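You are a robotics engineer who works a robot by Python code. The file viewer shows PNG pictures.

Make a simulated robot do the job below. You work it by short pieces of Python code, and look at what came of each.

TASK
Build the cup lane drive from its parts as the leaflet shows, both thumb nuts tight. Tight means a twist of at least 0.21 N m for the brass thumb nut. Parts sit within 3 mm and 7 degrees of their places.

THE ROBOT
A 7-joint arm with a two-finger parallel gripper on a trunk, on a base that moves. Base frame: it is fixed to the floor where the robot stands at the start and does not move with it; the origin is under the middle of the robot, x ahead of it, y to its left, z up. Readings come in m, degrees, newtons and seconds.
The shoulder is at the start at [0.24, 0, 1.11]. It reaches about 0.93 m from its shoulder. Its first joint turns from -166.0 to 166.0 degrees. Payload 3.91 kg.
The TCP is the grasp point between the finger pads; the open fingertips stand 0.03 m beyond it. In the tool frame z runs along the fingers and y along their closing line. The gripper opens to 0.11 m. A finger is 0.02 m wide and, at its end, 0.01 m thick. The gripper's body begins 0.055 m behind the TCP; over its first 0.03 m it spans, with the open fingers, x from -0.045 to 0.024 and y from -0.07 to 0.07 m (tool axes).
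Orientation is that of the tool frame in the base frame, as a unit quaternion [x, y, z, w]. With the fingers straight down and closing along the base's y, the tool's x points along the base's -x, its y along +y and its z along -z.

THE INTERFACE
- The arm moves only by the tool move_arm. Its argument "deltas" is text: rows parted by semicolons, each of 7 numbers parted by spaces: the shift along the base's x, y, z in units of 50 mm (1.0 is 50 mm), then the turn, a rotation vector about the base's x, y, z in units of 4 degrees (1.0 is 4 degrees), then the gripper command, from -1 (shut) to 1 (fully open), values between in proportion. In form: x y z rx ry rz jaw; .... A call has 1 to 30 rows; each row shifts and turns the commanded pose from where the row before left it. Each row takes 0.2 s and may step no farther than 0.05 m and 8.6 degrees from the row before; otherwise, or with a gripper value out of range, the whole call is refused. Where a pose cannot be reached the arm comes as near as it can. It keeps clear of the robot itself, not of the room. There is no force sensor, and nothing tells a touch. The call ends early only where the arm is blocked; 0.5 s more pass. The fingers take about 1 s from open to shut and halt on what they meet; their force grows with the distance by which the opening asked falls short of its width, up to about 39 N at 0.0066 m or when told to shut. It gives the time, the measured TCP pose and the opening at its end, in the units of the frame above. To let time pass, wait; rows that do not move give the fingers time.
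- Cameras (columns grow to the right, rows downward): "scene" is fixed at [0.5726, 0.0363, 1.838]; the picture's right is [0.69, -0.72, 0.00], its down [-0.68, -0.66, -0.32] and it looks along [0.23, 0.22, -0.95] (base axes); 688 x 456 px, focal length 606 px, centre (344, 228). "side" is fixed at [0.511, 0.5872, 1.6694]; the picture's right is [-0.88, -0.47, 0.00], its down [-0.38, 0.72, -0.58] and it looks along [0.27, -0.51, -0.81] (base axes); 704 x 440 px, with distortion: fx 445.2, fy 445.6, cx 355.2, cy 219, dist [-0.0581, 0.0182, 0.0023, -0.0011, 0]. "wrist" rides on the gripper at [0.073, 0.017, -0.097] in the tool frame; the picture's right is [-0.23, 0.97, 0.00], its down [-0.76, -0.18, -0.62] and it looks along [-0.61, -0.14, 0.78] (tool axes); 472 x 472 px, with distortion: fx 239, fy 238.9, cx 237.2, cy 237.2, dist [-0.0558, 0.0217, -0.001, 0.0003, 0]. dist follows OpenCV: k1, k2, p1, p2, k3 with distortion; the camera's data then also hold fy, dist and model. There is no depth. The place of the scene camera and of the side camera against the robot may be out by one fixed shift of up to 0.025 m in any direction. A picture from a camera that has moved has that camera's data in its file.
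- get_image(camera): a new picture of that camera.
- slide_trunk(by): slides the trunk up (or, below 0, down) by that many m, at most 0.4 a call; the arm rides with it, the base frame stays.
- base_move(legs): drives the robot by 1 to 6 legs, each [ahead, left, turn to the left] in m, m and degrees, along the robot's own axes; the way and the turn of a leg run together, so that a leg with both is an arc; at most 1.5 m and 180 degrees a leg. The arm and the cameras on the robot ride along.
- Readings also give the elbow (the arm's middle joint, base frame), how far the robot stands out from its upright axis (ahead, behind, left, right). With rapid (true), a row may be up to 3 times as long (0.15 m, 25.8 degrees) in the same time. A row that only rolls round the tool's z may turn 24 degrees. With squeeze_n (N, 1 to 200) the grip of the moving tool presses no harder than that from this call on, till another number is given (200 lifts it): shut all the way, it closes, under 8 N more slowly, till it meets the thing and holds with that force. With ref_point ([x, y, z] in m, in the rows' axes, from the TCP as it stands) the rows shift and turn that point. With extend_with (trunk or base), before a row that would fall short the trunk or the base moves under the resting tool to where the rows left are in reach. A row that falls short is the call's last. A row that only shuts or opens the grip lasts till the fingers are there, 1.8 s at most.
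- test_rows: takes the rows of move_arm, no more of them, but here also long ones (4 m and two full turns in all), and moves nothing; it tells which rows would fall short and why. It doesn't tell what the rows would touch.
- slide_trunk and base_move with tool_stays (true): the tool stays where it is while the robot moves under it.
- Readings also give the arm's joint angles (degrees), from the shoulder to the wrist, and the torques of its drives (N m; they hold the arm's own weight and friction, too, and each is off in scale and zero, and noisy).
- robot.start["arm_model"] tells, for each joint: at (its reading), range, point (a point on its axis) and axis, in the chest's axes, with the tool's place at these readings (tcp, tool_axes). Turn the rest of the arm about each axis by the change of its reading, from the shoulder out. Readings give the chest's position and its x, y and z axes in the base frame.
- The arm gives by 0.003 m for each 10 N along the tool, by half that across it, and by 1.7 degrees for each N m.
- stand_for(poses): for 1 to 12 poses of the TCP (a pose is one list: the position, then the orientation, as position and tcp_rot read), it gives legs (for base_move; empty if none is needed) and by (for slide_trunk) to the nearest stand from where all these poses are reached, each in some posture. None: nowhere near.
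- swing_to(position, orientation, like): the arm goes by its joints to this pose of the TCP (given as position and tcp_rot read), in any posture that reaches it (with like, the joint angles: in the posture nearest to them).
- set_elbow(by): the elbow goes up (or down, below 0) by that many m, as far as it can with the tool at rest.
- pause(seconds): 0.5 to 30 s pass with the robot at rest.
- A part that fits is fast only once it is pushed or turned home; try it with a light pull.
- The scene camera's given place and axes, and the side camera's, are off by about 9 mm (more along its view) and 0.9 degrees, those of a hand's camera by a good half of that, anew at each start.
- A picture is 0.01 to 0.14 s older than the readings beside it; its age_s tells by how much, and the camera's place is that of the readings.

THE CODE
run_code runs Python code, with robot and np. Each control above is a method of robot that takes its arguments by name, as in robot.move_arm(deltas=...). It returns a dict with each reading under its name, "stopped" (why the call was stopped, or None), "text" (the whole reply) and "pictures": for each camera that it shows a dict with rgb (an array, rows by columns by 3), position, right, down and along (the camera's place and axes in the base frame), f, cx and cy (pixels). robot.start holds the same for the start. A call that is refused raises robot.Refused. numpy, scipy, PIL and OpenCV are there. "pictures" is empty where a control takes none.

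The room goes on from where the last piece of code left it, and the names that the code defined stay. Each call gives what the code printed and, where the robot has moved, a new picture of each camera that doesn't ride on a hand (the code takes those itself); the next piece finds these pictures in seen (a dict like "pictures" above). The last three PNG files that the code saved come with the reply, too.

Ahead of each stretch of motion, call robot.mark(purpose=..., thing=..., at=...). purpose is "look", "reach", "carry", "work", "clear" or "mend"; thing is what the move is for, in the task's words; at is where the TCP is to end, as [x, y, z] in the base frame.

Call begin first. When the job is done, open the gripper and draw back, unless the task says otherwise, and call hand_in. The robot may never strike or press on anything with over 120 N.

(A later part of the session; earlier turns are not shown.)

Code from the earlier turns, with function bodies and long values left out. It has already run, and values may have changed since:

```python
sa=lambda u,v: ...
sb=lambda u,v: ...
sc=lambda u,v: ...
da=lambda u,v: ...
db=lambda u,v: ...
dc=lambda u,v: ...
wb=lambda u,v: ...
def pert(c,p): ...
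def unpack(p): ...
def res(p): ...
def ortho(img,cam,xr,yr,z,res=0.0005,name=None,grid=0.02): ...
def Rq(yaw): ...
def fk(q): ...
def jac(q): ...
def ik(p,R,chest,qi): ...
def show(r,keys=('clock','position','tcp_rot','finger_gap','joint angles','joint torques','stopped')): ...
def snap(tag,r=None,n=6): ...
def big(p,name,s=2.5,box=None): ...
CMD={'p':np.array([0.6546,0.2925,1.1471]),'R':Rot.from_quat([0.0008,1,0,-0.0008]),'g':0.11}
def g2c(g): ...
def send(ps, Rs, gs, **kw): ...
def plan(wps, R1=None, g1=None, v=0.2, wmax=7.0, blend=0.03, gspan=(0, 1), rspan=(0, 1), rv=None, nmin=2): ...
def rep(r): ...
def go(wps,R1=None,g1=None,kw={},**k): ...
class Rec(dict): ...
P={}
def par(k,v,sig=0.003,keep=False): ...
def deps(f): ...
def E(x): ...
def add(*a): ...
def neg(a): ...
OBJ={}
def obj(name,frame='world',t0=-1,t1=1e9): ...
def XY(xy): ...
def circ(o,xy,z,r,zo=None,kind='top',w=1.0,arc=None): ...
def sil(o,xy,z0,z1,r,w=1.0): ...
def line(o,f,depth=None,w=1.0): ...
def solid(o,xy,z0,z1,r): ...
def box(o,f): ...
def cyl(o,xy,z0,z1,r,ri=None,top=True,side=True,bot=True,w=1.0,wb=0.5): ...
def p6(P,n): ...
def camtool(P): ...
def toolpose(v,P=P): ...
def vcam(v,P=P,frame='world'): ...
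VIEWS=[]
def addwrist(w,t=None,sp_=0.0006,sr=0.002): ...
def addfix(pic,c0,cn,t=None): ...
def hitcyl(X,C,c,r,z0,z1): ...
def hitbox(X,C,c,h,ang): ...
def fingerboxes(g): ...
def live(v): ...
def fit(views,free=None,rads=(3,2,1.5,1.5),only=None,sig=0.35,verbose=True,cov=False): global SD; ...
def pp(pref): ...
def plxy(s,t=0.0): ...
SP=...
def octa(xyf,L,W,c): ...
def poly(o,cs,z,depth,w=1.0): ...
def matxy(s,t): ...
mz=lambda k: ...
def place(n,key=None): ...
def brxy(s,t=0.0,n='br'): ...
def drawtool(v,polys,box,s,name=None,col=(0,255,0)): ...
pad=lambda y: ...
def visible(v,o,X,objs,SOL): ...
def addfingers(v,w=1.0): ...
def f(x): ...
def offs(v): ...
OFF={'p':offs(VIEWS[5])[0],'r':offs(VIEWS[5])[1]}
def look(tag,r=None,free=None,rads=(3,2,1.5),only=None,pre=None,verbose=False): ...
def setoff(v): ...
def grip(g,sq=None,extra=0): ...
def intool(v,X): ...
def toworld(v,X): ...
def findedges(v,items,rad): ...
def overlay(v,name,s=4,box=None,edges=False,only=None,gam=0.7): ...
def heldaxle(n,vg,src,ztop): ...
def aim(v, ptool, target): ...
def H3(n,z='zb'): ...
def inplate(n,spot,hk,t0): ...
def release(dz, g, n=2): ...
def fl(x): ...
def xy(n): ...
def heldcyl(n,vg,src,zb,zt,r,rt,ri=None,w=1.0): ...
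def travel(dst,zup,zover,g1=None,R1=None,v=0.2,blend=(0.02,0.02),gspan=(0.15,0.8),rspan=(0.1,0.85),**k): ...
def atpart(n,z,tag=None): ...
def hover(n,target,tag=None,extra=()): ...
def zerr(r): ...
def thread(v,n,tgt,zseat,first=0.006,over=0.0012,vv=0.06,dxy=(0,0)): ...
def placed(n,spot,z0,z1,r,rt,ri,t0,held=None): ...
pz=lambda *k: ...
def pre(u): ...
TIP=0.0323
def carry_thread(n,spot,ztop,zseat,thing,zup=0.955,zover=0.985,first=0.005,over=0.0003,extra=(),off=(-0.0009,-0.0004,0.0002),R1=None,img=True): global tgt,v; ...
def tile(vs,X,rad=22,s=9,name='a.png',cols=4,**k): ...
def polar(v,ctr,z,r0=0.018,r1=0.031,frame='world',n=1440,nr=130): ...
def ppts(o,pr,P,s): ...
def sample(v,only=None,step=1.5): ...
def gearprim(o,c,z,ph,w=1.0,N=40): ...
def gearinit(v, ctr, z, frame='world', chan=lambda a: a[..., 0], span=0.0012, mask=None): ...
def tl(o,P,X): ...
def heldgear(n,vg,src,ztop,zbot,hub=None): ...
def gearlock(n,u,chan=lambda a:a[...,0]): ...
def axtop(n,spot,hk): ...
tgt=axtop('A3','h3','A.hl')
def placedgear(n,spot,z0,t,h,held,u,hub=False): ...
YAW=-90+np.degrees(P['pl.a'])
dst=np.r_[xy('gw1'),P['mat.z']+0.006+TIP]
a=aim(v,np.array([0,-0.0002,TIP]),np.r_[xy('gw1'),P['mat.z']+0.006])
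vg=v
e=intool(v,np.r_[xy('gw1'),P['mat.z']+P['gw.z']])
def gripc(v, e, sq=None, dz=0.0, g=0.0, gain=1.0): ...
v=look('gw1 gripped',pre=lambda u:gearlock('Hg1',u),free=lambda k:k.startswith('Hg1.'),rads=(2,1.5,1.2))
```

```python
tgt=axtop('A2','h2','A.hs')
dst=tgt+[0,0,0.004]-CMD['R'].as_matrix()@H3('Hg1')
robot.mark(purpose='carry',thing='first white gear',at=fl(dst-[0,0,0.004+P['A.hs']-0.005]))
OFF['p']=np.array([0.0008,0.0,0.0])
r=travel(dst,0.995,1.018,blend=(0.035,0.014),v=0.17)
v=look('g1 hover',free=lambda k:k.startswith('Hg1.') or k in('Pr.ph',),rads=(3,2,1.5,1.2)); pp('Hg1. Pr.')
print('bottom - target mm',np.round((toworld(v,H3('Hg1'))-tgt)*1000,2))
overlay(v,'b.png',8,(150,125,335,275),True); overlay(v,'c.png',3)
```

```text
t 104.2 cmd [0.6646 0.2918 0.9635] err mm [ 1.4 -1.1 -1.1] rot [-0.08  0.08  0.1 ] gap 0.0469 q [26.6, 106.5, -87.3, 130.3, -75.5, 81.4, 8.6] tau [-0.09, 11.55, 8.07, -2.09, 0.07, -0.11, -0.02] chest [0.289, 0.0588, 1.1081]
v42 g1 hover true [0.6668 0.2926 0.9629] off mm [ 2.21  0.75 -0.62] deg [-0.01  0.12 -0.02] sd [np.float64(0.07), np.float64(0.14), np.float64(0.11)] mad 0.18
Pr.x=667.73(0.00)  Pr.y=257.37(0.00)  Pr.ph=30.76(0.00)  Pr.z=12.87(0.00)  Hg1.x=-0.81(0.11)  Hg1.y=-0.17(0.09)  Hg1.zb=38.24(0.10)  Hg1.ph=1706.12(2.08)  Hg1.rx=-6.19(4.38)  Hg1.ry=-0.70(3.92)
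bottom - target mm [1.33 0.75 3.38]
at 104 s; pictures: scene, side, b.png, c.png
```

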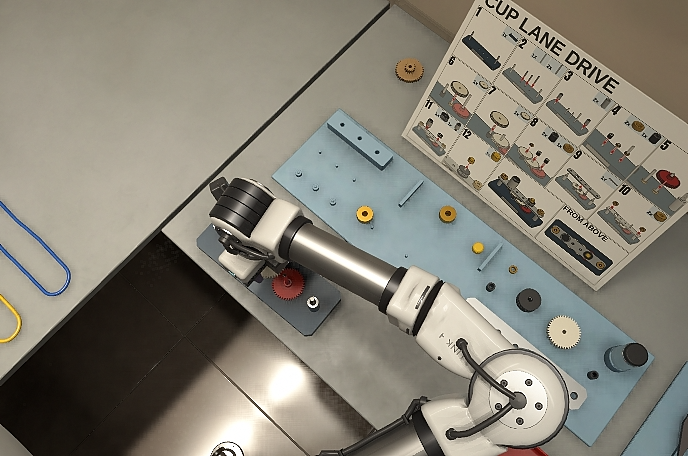

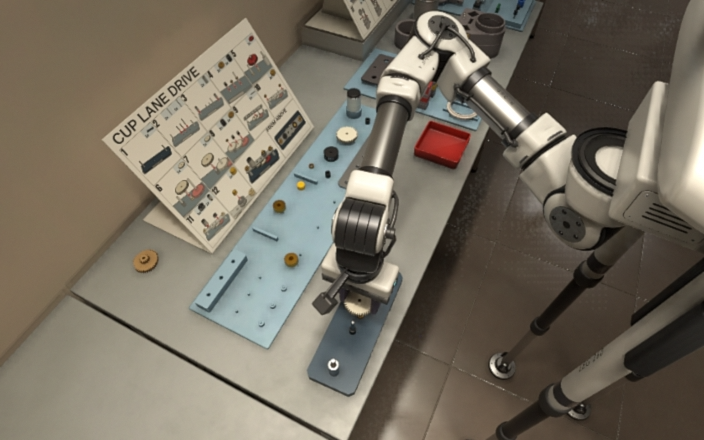

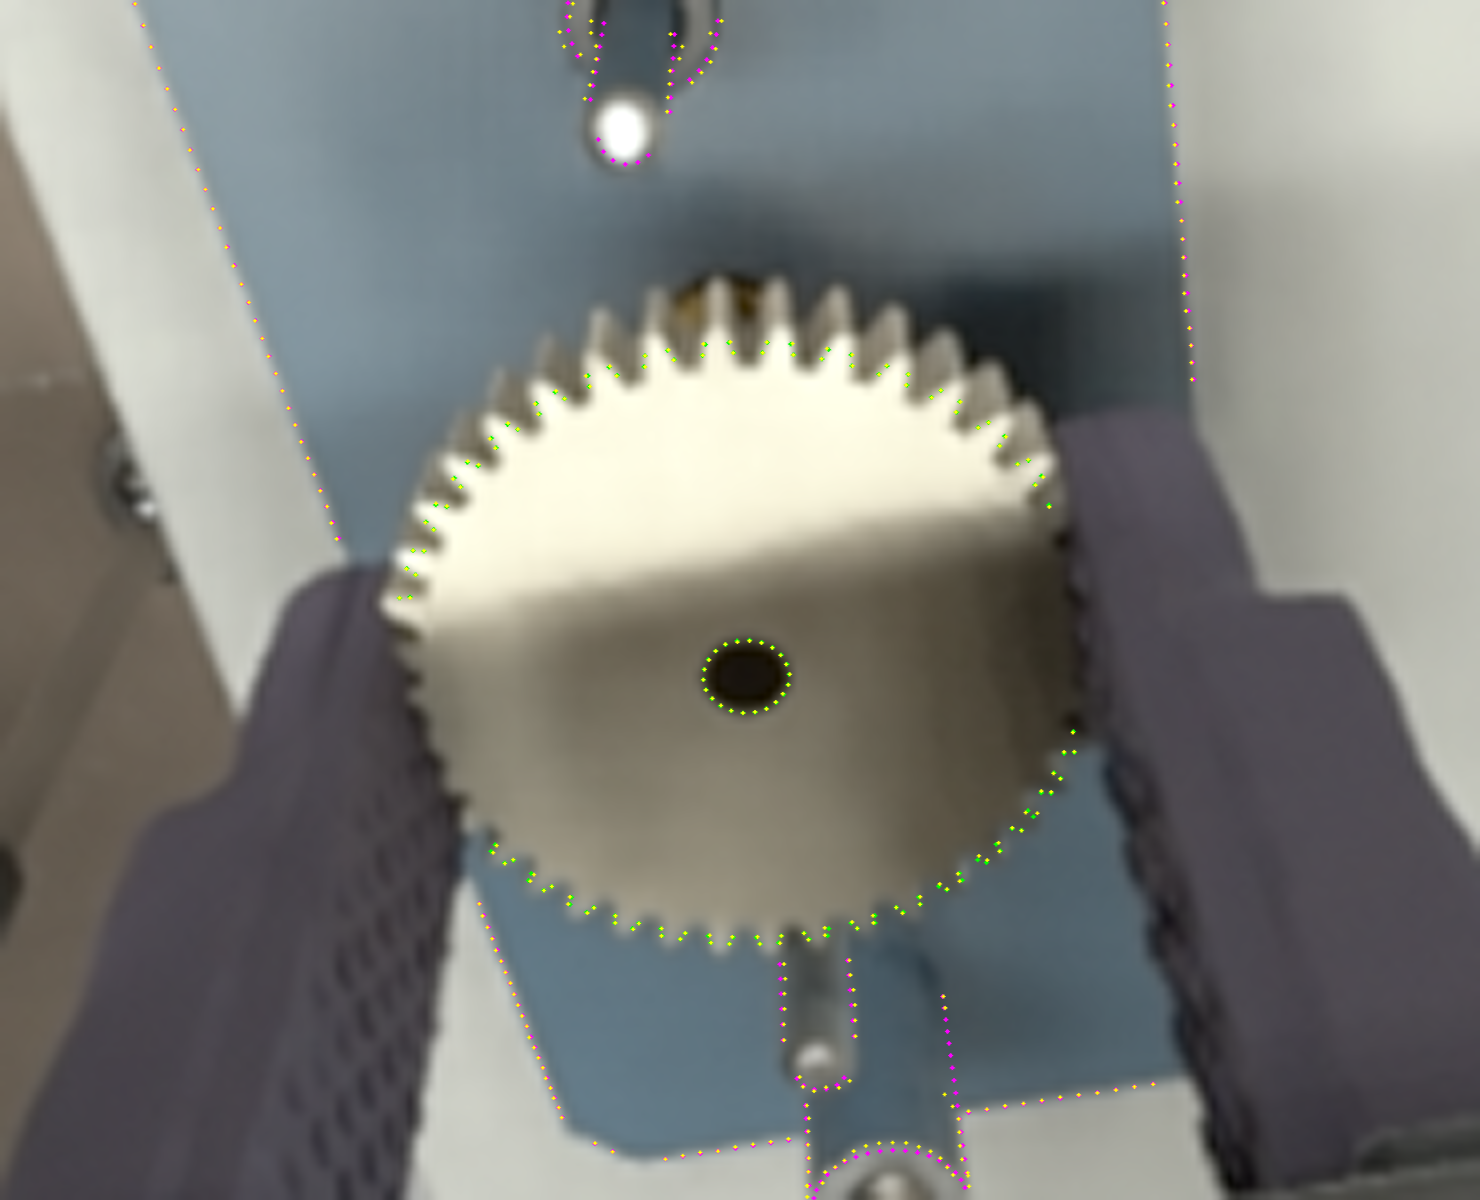

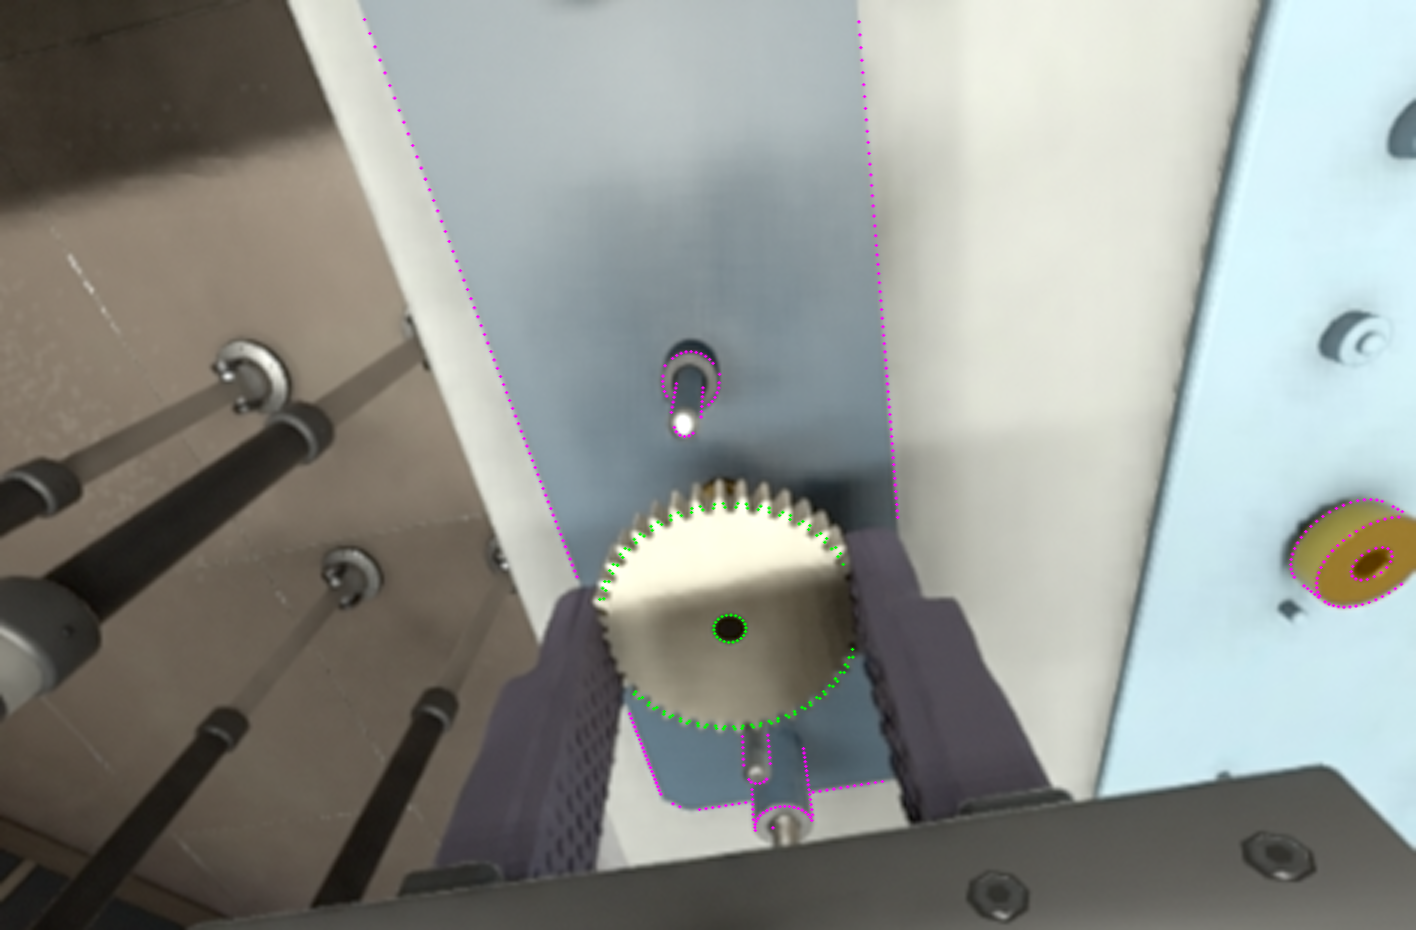

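```python
a=aim(v,H3('Hg1'),tgt)
r=go([a+[0,0,0.001]],v=0.02)
v=look('g1 mouth',rads=(2,1.5,1.2)); d=toworld(v,H3('Hg1'))-tgt; print(d*1000)
a=aim(v,H3('Hg1'),tgt)
r=go([a+[0,0,0.0005],a-[0,0,0.005]],v=0.025,blend=0.0005)
assert zerr(r)<0.0018
zred=P['Pr.z']
r=go([a-[0.0001,0,P['A.hs']-zred+0.002]],v=0.045)
v=look('g1 at red',free=lambda k:k.startswith('Hg1.'),rads=(2,1.5,1.2)); pp('Hg1.'); print('bottom - plate mm',np.round((toworld(v,H3('Hg1'))-np.r_[SP['h2'](P),P['pl.z']])*1000,2),zred)
overlay(v,'c.png',3)
```

```text
t 105.0 cmd [0.6633 0.2911 0.9612] err mm [ 1.  -2.  -1.9] rot [-0.01  0.16 -0.06] gap 0.0469 q [26.7, 106.5, -87.5, 130.8, -75.7, 81.2, 8.9] tau [0.57, 10.82, 7.7, -2.2, -0.03, -0.09, -0.04] chest [0.289, 0.0588, 1.1081]
v43 g1 mouth true [0.6648 0.2913 0.9608] off mm [ 1.55  0.18 -0.37] deg [-0.03  0.13 -0.03] sd [np.float64(0.07), np.float64(0.13), np.float64(0.11)] mad 0.17
[-0.6627 -0.5885  1.2512]
t 105.9 cmd [0.6639 0.2917 0.9549] err mm [-0.  -1.4 -0. ] rot [-0.01  0.16  0.01] gap 0.0469 q [26.5, 106.1, -88.4, 130.9, -76.6, 80.7, 9.1] tau [0.39, 11.16, 7.81, -2.17, 0.01, -0.03, -0.03] chest [0.289, 0.0588, 1.1081]
t 107.2 cmd [0.6638 0.2917 0.9272] err mm [ 0.5 -1.3 -0.4] rot [-0.01  0.16  0.01] gap 0.0469 q [25.7, 104.4, -92.6, 131.4, -80.6, 78.6, 10.0] tau [0.28, 11.08, 7.86, -1.52, -0.05, -0.09, 0.0] chest [0.289, 0.0588, 1.1081]
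v44 g1 at red true [0.6653 0.2917 0.9269] off mm [ 1.46  0.04 -0.3 ] deg [ 0.07  0.07 -0.04] sd [np.float64(0.05), np.float64(0.1), np.float64(0.1)] mad 0.19
Hg1.x=-0.84(0.12)  Hg1.y=-0.16(0.09)  Hg1.zb=38.23(0.10)  Hg1.ph=1705.98(2.13)  Hg1.rx=-6.99(4.44)  Hg1.ry=-2.30(3.92)
bottom - plate mm [-0.   -0.14 10.96] 0.012871747486082667
at 107 s; pictures: scene, side, c.png
```

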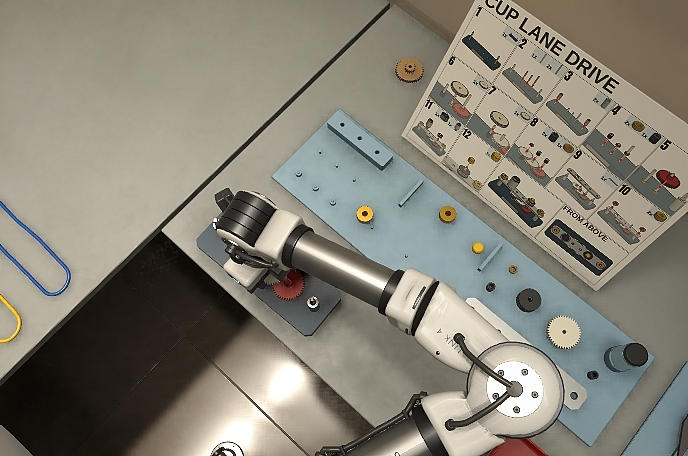

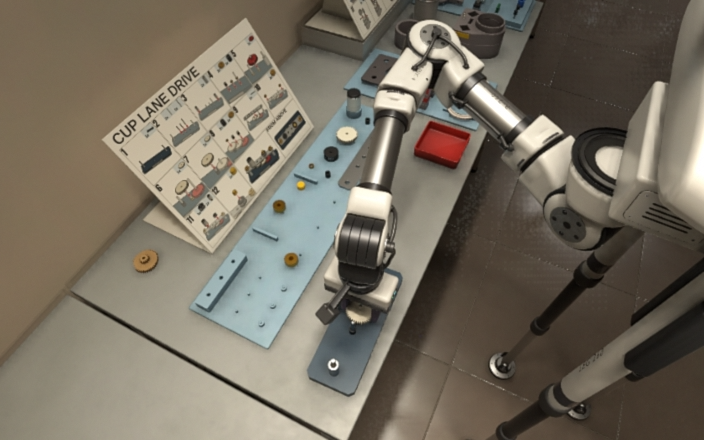

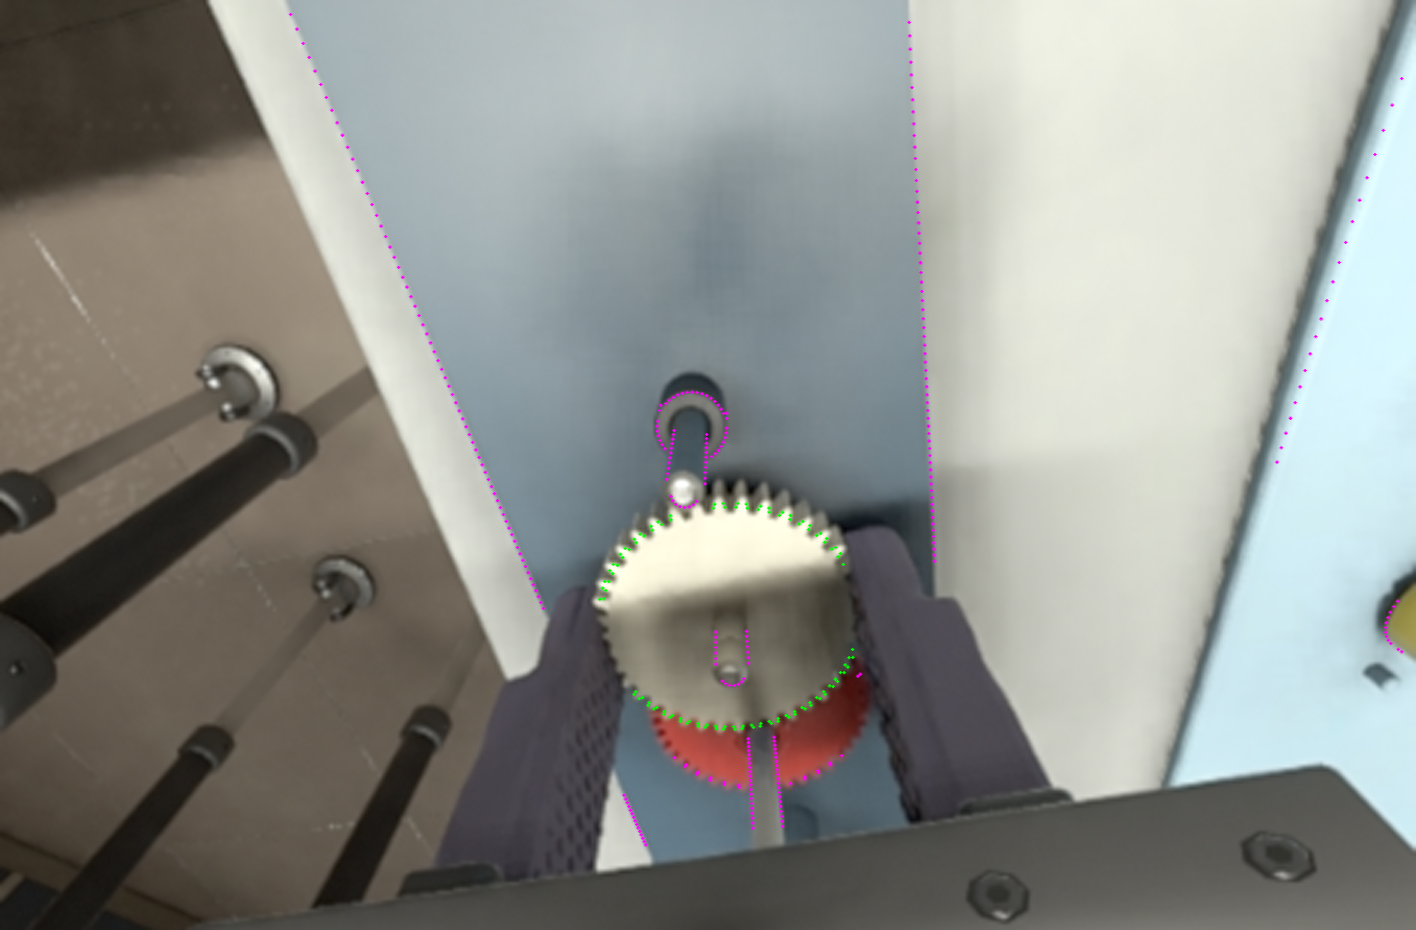

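```python
a=aim(v,H3('Hg1'),np.r_[SP['h2'](P),P['pl.z']+0.005])
r=go([a-[0,0,0.001]],v=0.02)
v=look('g1 seated',free=lambda k:k.startswith('Hg1.'),rads=(2,1.5,1.2)); pp('Hg1.'); print('bottom - plate mm',np.round((toworld(v,H3('Hg1'))-np.r_[SP['h2'](P),P['pl.z']])*1000,2))
overlay(v,'b.png',8,(150,125,335,295))
```

```text
t 108.0 cmd [0.6638 0.2918 0.9202] err mm [ 0.7 -1.  -0.1] rot [-0.17  0.16  0.01] gap 0.0469 q [25.3, 104.0, -93.5, 131.4, -81.5, 78.2, 10.3] tau [-0.13, 10.76, 6.45, -1.34, -0.01, -0.24, 0.0] chest [0.2889, 0.0587, 1.1082]
v45 g1 seated true [0.6647 0.2922 0.9207] off mm [0.84 0.44 0.52] deg [-0.01  0.02  0.  ] sd [np.float64(0.05), np.float64(0.11), np.float64(0.1)] mad 0.18
Hg1.x=-0.87(0.12)  Hg1.y=-0.16(0.09)  Hg1.zb=38.22(0.10)  Hg1.ph=1706.15(2.13)  Hg1.rx=-6.57(4.44)  Hg1.ry=-3.04(3.91)
bottom - plate mm [-0.57  0.32  4.82]
at 108 s; pictures: scene, side, b.png
```

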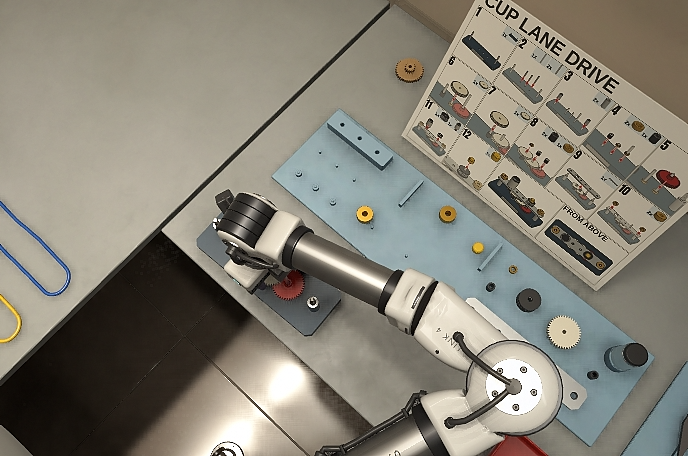

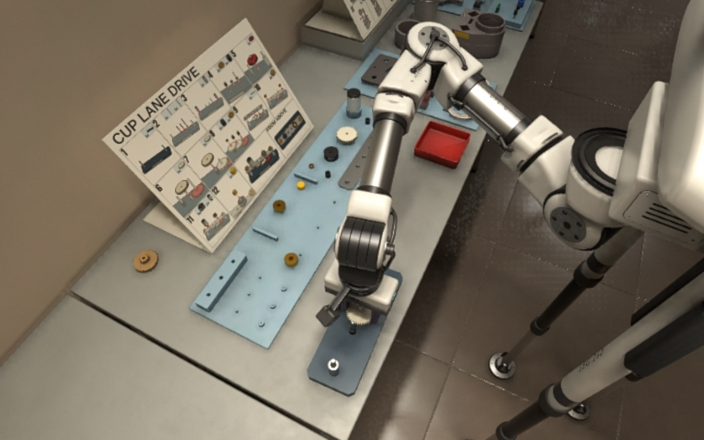

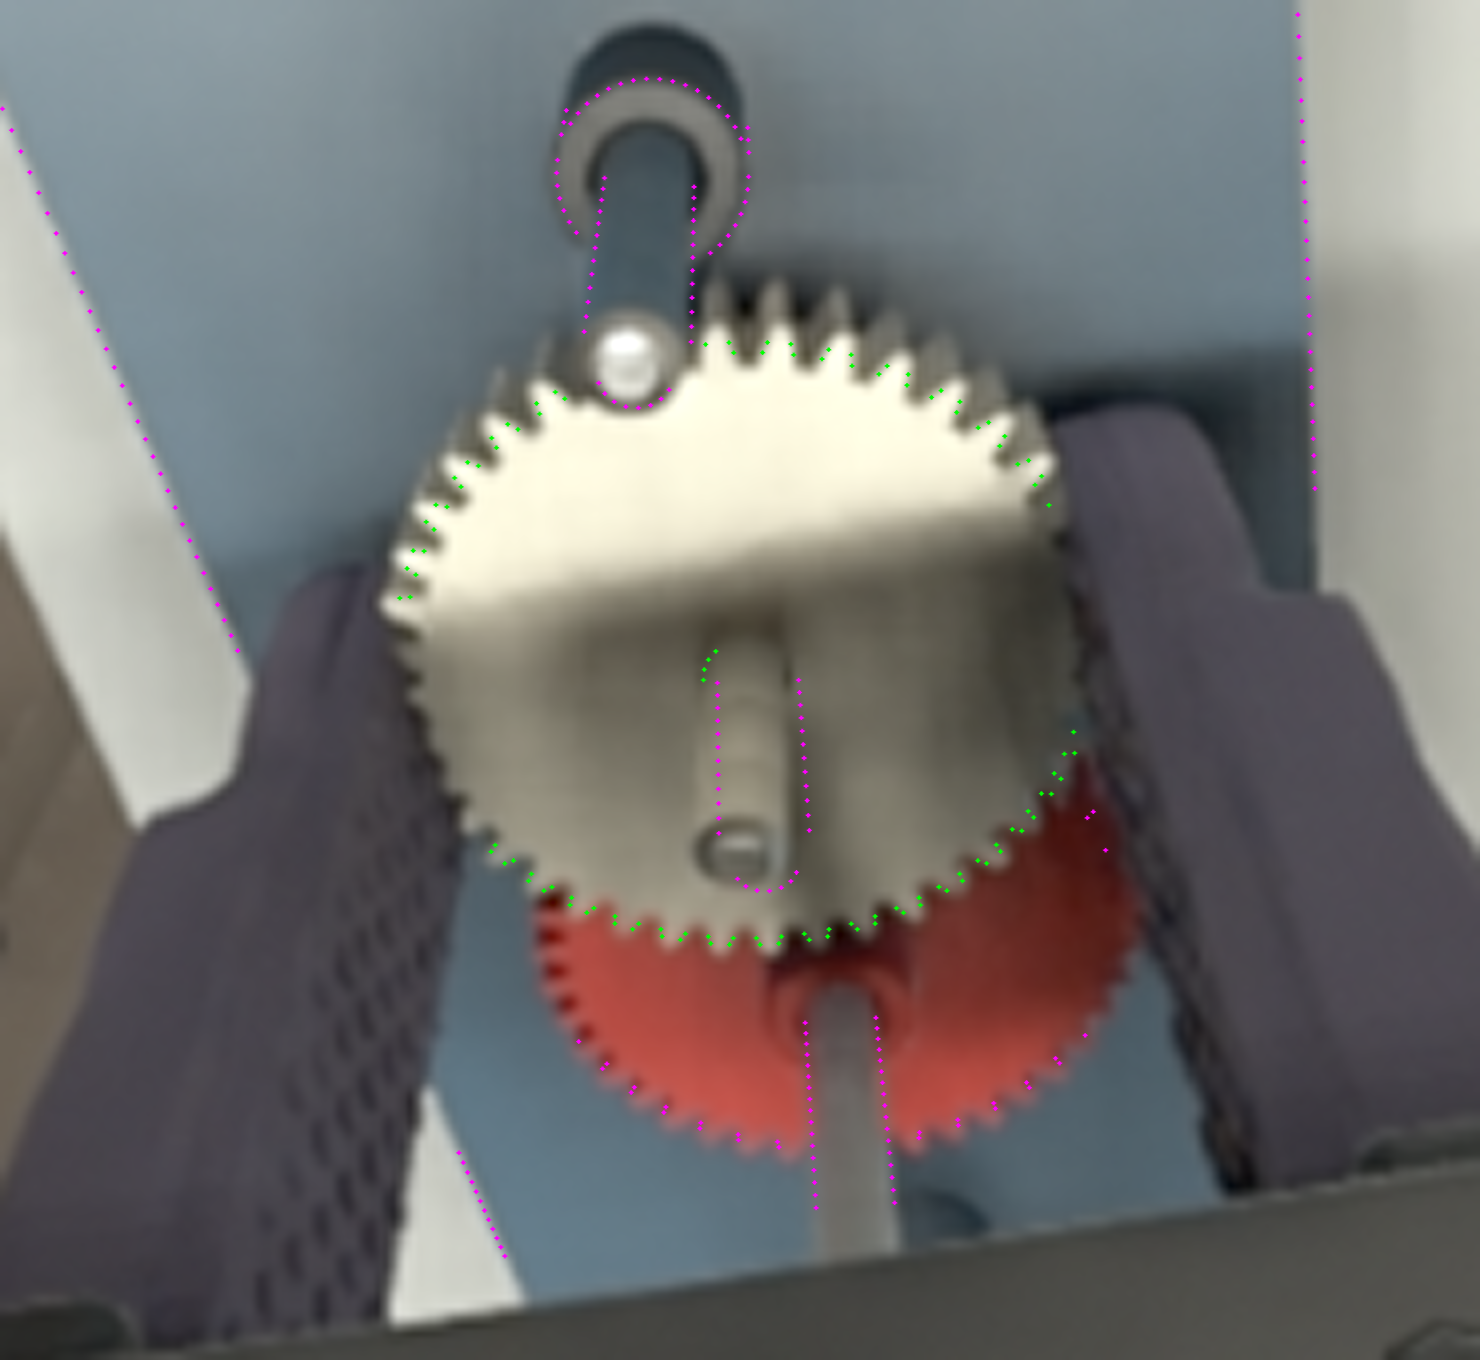

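```python
placedgear('Pg1','h2',0.0049,P['gw.z'],P['gw.z'],'Hg1',v)
robot.mark(purpose='clear',thing='first white gear',at=fl(np.r_[tgt[:2],0.99]))
p=CMD['p']+[0.0002,-0.0002,0.0008]
r=send([p,p],[CMD['R']]*2,[0,0.068]); rep(r)
v=look('g1 released',free=lambda k:k.startswith('Pg1.') or k.startswith('A2.'),rads=(3,2,1.5,1.2)); pp('Pg1. A2.'); print(SP['h2'](P))
overlay(v,'a.png',8,(150,125,335,295))
dst=np.r_[xy('gw2'),P['mat.z']+0.006+TIP]
robot.mark(purpose='reach',thing='second white gear',at=fl(dst))
OFF['p']=np.array([0.0015,-0.0003,-0.0004])
r=travel(dst+[0,0,0.017],1.01,0.985,blend=(0.015,0.03))
v=look('gw2 over',rads=(4,3,2,1.5,1.2))
overlay(v,'c.png',3)
```

```text
t 108.9 cmd [0.664  0.2916 0.921 ] err mm [ 0.3 -1.2 -1.3] rot [0.   0.   0.01] gap 0.0677 q [25.5, 104.1, -93.5, 131.5, -81.5, 78.2, 10.2] tau [0.44, 11.21, 7.74, -1.65, 0.01, -0.04, -0.06] chest [0.289, 0.0588, 1.1081]
v46 g1 released true [0.6652 0.2916 0.9206] off mm [ 1.2  -0.04 -0.39] deg [ 0.09 -0.09  0.  ] sd [np.float64(0.05), np.float64(0.1), np.float64(0.09)] mad 0.16
A2.tx=-2.93(1.77)  A2.ty=-0.74(4.47)  Pg1.x=665.11(0.08)  Pg1.y=291.14(0.23)  Pg1.ph=-59.05(2.29)  Pg1.z=22.20(0.38)
[0.6651 0.291 ]
t 113.6 cmd [ 0.9107 -0.1103  0.9211] err mm [ 0.5 -1.1  0.4] rot [0.   0.   0.01] gap 0.0677 q [64.1, 92.9, -90.4, 92.3, -87.1, 89.5, -66.3] tau [0.66, 16.63, 9.41, -0.58, 0.04, 0.0, -0.03] chest [0.2887, 0.0595, 1.1106]
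v47 gw2 over true [ 0.9122 -0.1103  0.9216] off mm [ 1.53 -0.06  0.48] deg [0.06 0.16 0.  ] sd [np.float64(0.07), np.float64(0.06), np.float64(0.08)] mad 0.29
at 114 s; pictures: scene, side, a.png, c.png
```

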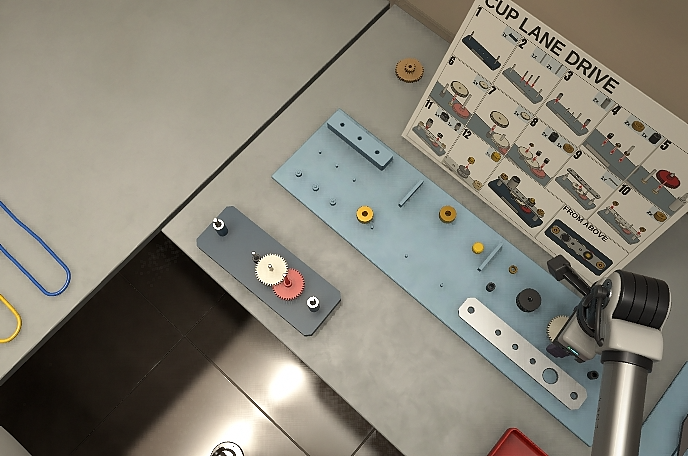

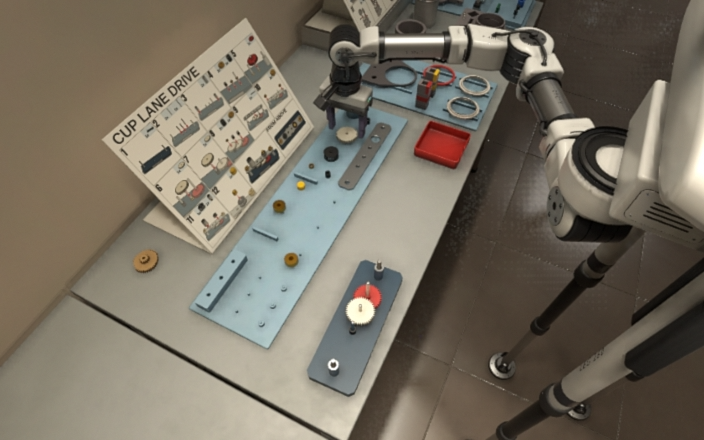

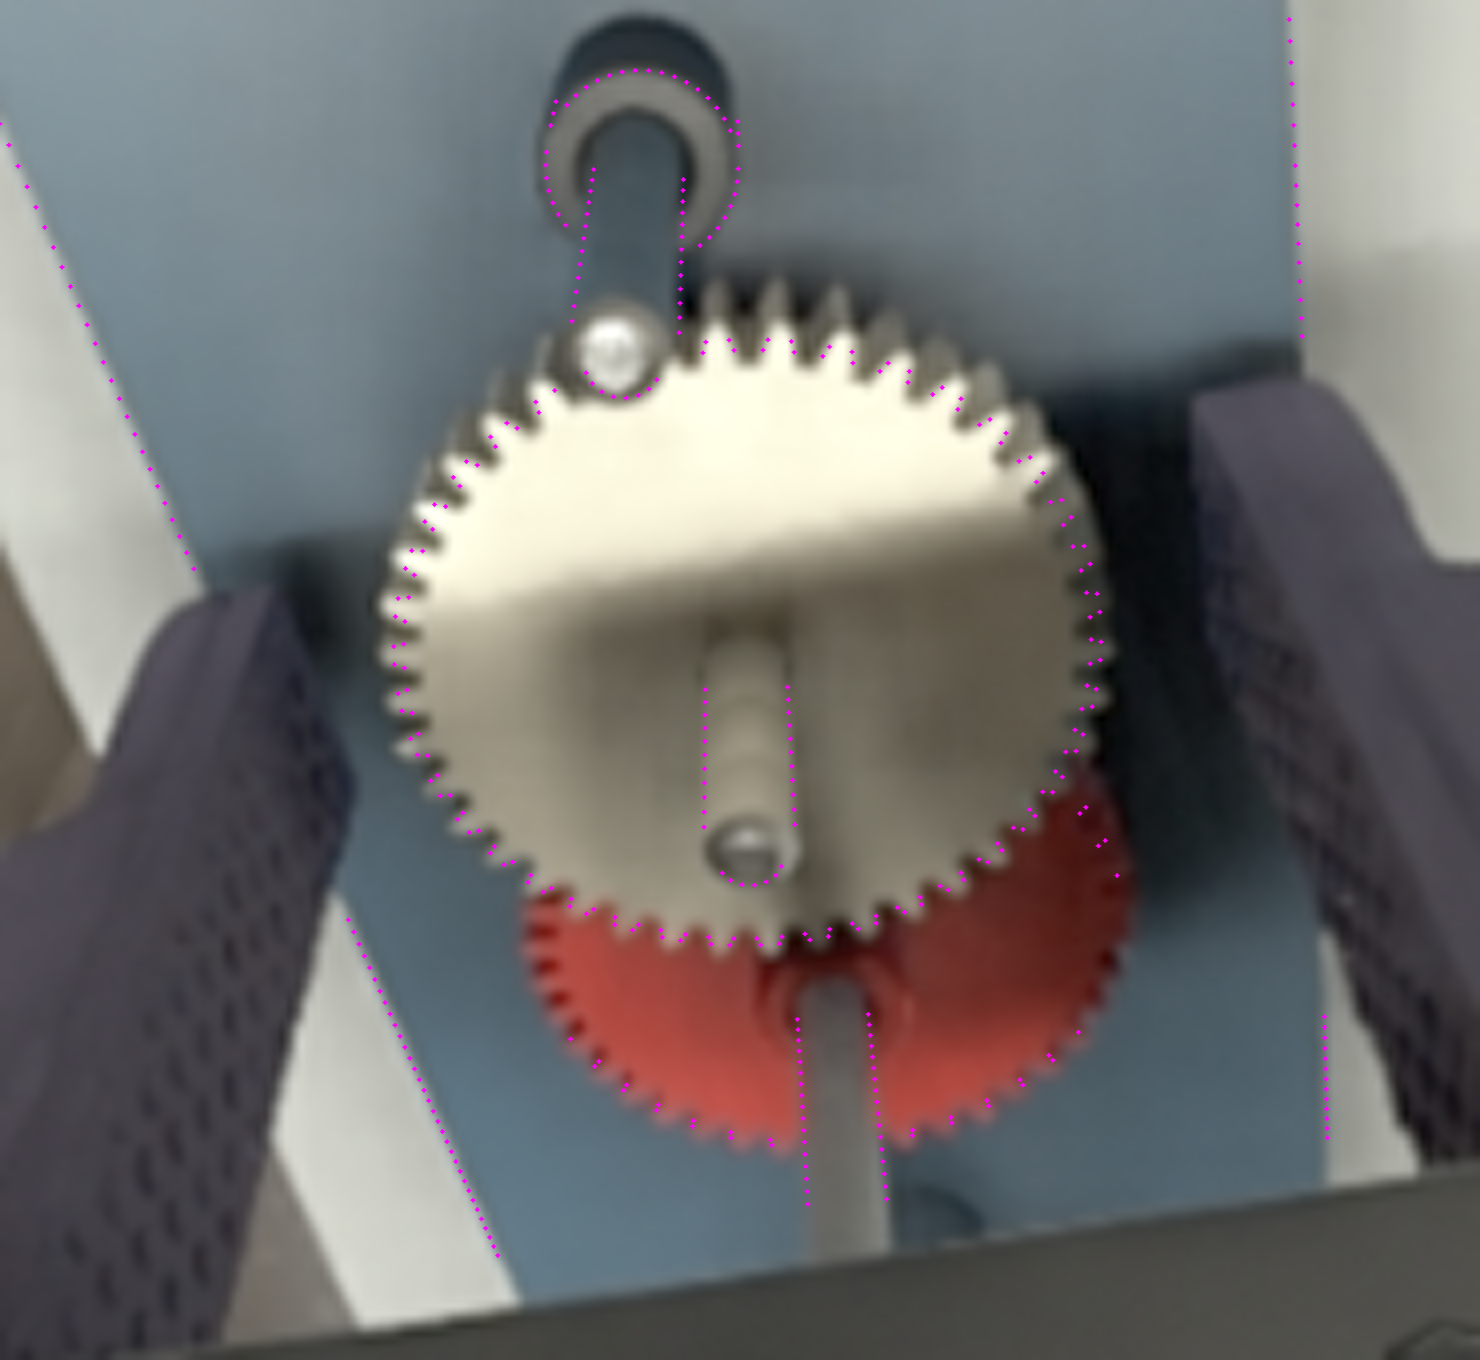

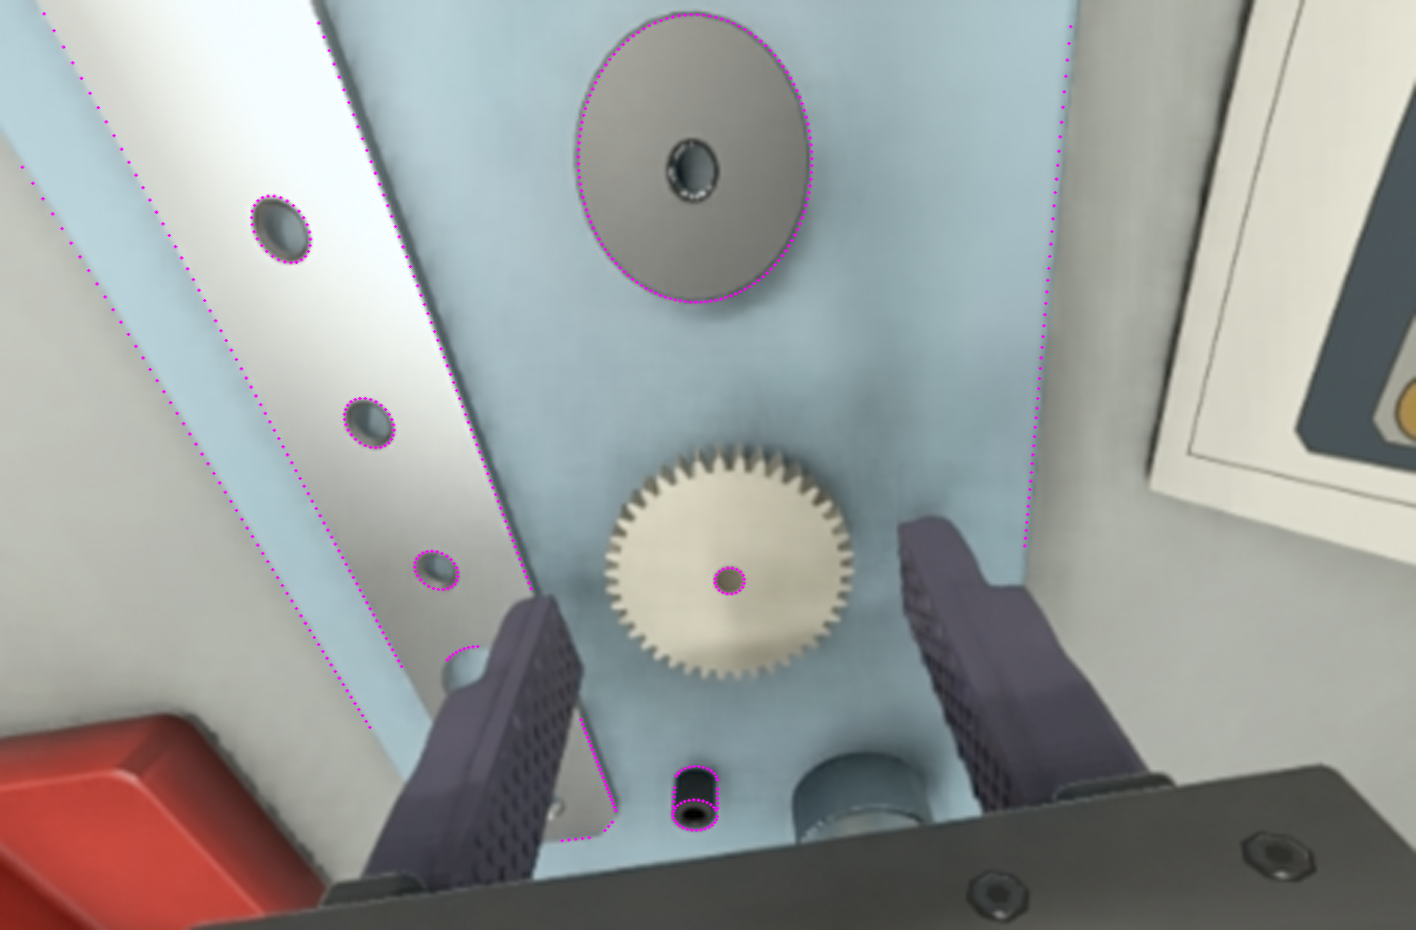

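```python
b=gearinit(v,xy('gw2'),P['mat.z']+P['gw.z']); print(b,xy('gw2')); P['gw2.x'],P['gw2.y']=b[1:3]; par('gw2.ph',b[3],0.05)
o=OBJ['gw2']; gearprim(o,'gw2',mz('gw.z'),'gw2.ph'); o['solids']=[]; solid(o,'gw2',mz(0.004),mz('gw.z'),0.0263)
par('pul.ri',0.0036,0.001); circ(OBJ['pul'],'pul',mz('pul.h'),'pul.ri',None,'hole',0.5)
OBJ['A2']['t1']=44; o=inplate('A2b','h2','A.hs',45.5); o['prims'][1]['w']=0.15
fit(VIEWS,rads=(1.5,1.2)); pp('gw pul br. blk wash3')
vpul=v; setoff(v)
a=aim(v,np.array([0,-0.0002,TIP]),np.r_[xy('gw2'),P['mat.z']+0.0072])
r=go([a+[0,0,0.009],a],v=0.06,g1=0.063)
v=look('gw2 down',free=lambda k:k.startswith('gw2.'),rads=(2,1.5,1.2)); vg=v
e=intool(v,np.r_[xy('gw2'),P['mat.z']+P['gw.z']]); print(e*1000)
assert abs(e[1])<0.002
r=gripc(v,e,gain=0.7)
heldgear('Hg2',vg,'gw2',P['mat.z']+P['gw.z'],P['mat.z'])
tgt=axtop('A1','h1','A.hs')
dst=tgt+[0,0,0.004]-CMD['R'].as_matrix()@H3('Hg2')
robot.mark(purpose='carry',thing='second white gear',at=fl(dst-[0,0,0.004+P['A.hs']-0.014]))
OFF['p']=np.array([0.0016,0.0003,-0.0004])
r=travel(dst,0.995,1.018,blend=(0.035,0.014),v=0.2)
v=look('g2 hover',pre=lambda u:gearlock('Hg2',u),free=lambda k:k.startswith('Hg2.') or k in('Pr.ph','Pg1.ph'),rads=(3,2,1.5,1.2)); pp('Hg2. Pr. Pg1.')
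print('bottom - target mm',np.round((toworld(v,H3('Hg2'))-tgt)*1000,2))
overlay(v,'b.png',8,(150,125,335,295),True); overlay(v,'c.png',3)
```

```text
(np.float64(18.19692269517241), np.float64(0.9121109663396534), np.float64(-0.11045904034428808), np.float64(-0.054463206840623425)) [ 0.9122 -0.1106]
rad 1.5 n 25508 mad px 0.187 N 488
rad 1.2 n 25186 mad px 0.182 N 488
blk.h=13.67(0.08)  blk.r=6.32(0.02)  blk.ri=3.25(0.15)  gw.z=17.27(0.11)  gw.r=25.50(0.00)  gw.ri=3.09(0.02)  pul.h=17.06(0.11)  pul.r=17.87(0.04)  wash3.x=940.52(0.28)  wash3.y=10.38(0.28)  blk1.x=903.86(0.16)  blk1.y=331.44(0.12)  blk2.x=891.40(0.21)  blk2.y=18.36(0.25)  blk3.x=891.48(0.29)  blk3.y=-184.87(0.39)  gw1.x=846.98(0.13)  gw1.y=170.28(0.14)  gw2.x=911.53(0.25)  gw2.y=-110.60(0.31)  pul.x=915.87(0.23)  pul.y=-40.02(0.27)  br.x=844.01(0.21)  br.y=-82.62(0.28)  br.a=29.93(0.83)  br.z=5.99(0.11)  br.L=116.07(0.13)  br.W=20.10(0.04)  br.c=8.07(0.10)  br.rs=5.80(0.09)  br.rh=4.88(0.05)  br.rm=12.41(0.28)  br.m=-55.43(0.34)  blk.rt=6.23(0.02)  gw1.ph=-67.94(0.91)  gw2.ph=-56.32(2.17)  pul.ri=3.53(0.09)
t 114.6 cmd [ 0.9109 -0.1104  0.904 ] err mm [ 0.8 -2.4  0. ] rot [-0.17  0.16  0.01] gap 0.0608 q [64.2, 91.7, -91.8, 92.3, -88.4, 88.2, -66.4] tau [0.68, 16.53, 9.58, -0.93, 0.12, 0.04, -0.09] chest [0.2887, 0.0595, 1.1106]
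v48 gw2 down true [ 0.9116 -0.112   0.9036] off mm [ 0.67 -1.62 -0.43] deg [ 0.09  0.23 -0.12] sd [np.float64(0.06), np.float64(0.05), np.float64(0.09)] mad 0.19
[ 0.784   0.1041 21.2344]
t 115.6 cmd [ 0.9109 -0.1104  0.904 ] err mm [ 0.8 -2.6  0.2] rot [-0.16 -0.01 -0.06] gap 0.048 q [64.2, 91.7, -91.8, 92.3, -88.4, 88.2, -66.4] tau [0.44, 16.11, 9.35, -0.66, 0.04, -0.03, -0.05] chest [0.2887, 0.0595, 1.1106]
t 120.3 cmd [0.6611 0.3236 0.9643] err mm [-0.2 -1.2 -0.9] rot [-0.08  0.08  0.1 ] gap 0.048 q [20.7, 104.1, -87.0, 127.2, -76.8, 83.9, 11.6] tau [0.45, 11.39, 8.2, -1.97, -0.04, -0.11, -0.03] chest [0.2881, 0.061, 1.1094]
lock [15.4274  0.0011 -0.0002 -0.024 ] dph deg 0.10707478338460072
v49 g2 hover true [0.662  0.3228 0.9638] off mm [ 0.9  -0.85 -0.47] deg [0.03 0.08 0.01] sd [np.float64(0.07), np.float64(0.07), np.float64(0.11)] mad 0.16
Pr.x=667.68(0.00)  Pr.y=257.43(0.00)  Pr.ph=34.04(0.00)  Pr.z=13.69(0.00)  Pg1.x=665.01(0.00)  Pg1.y=291.02(0.00)  Pg1.ph=-59.18(0.00)  Pg1.z=22.41(0.00)  Hg2.x=1.16(0.11)  Hg2.y=-0.11(0.09)  Hg2.zb=38.51(0.10)  Hg2.ph=1701.42(2.14)  Hg2.rx=-2.96(4.42)  Hg2.ry=-1.39(4.02)
bottom - target mm [-0.7  -0.72  3.92]
at 120 s; pictures: scene, side, b.png, c.png
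```

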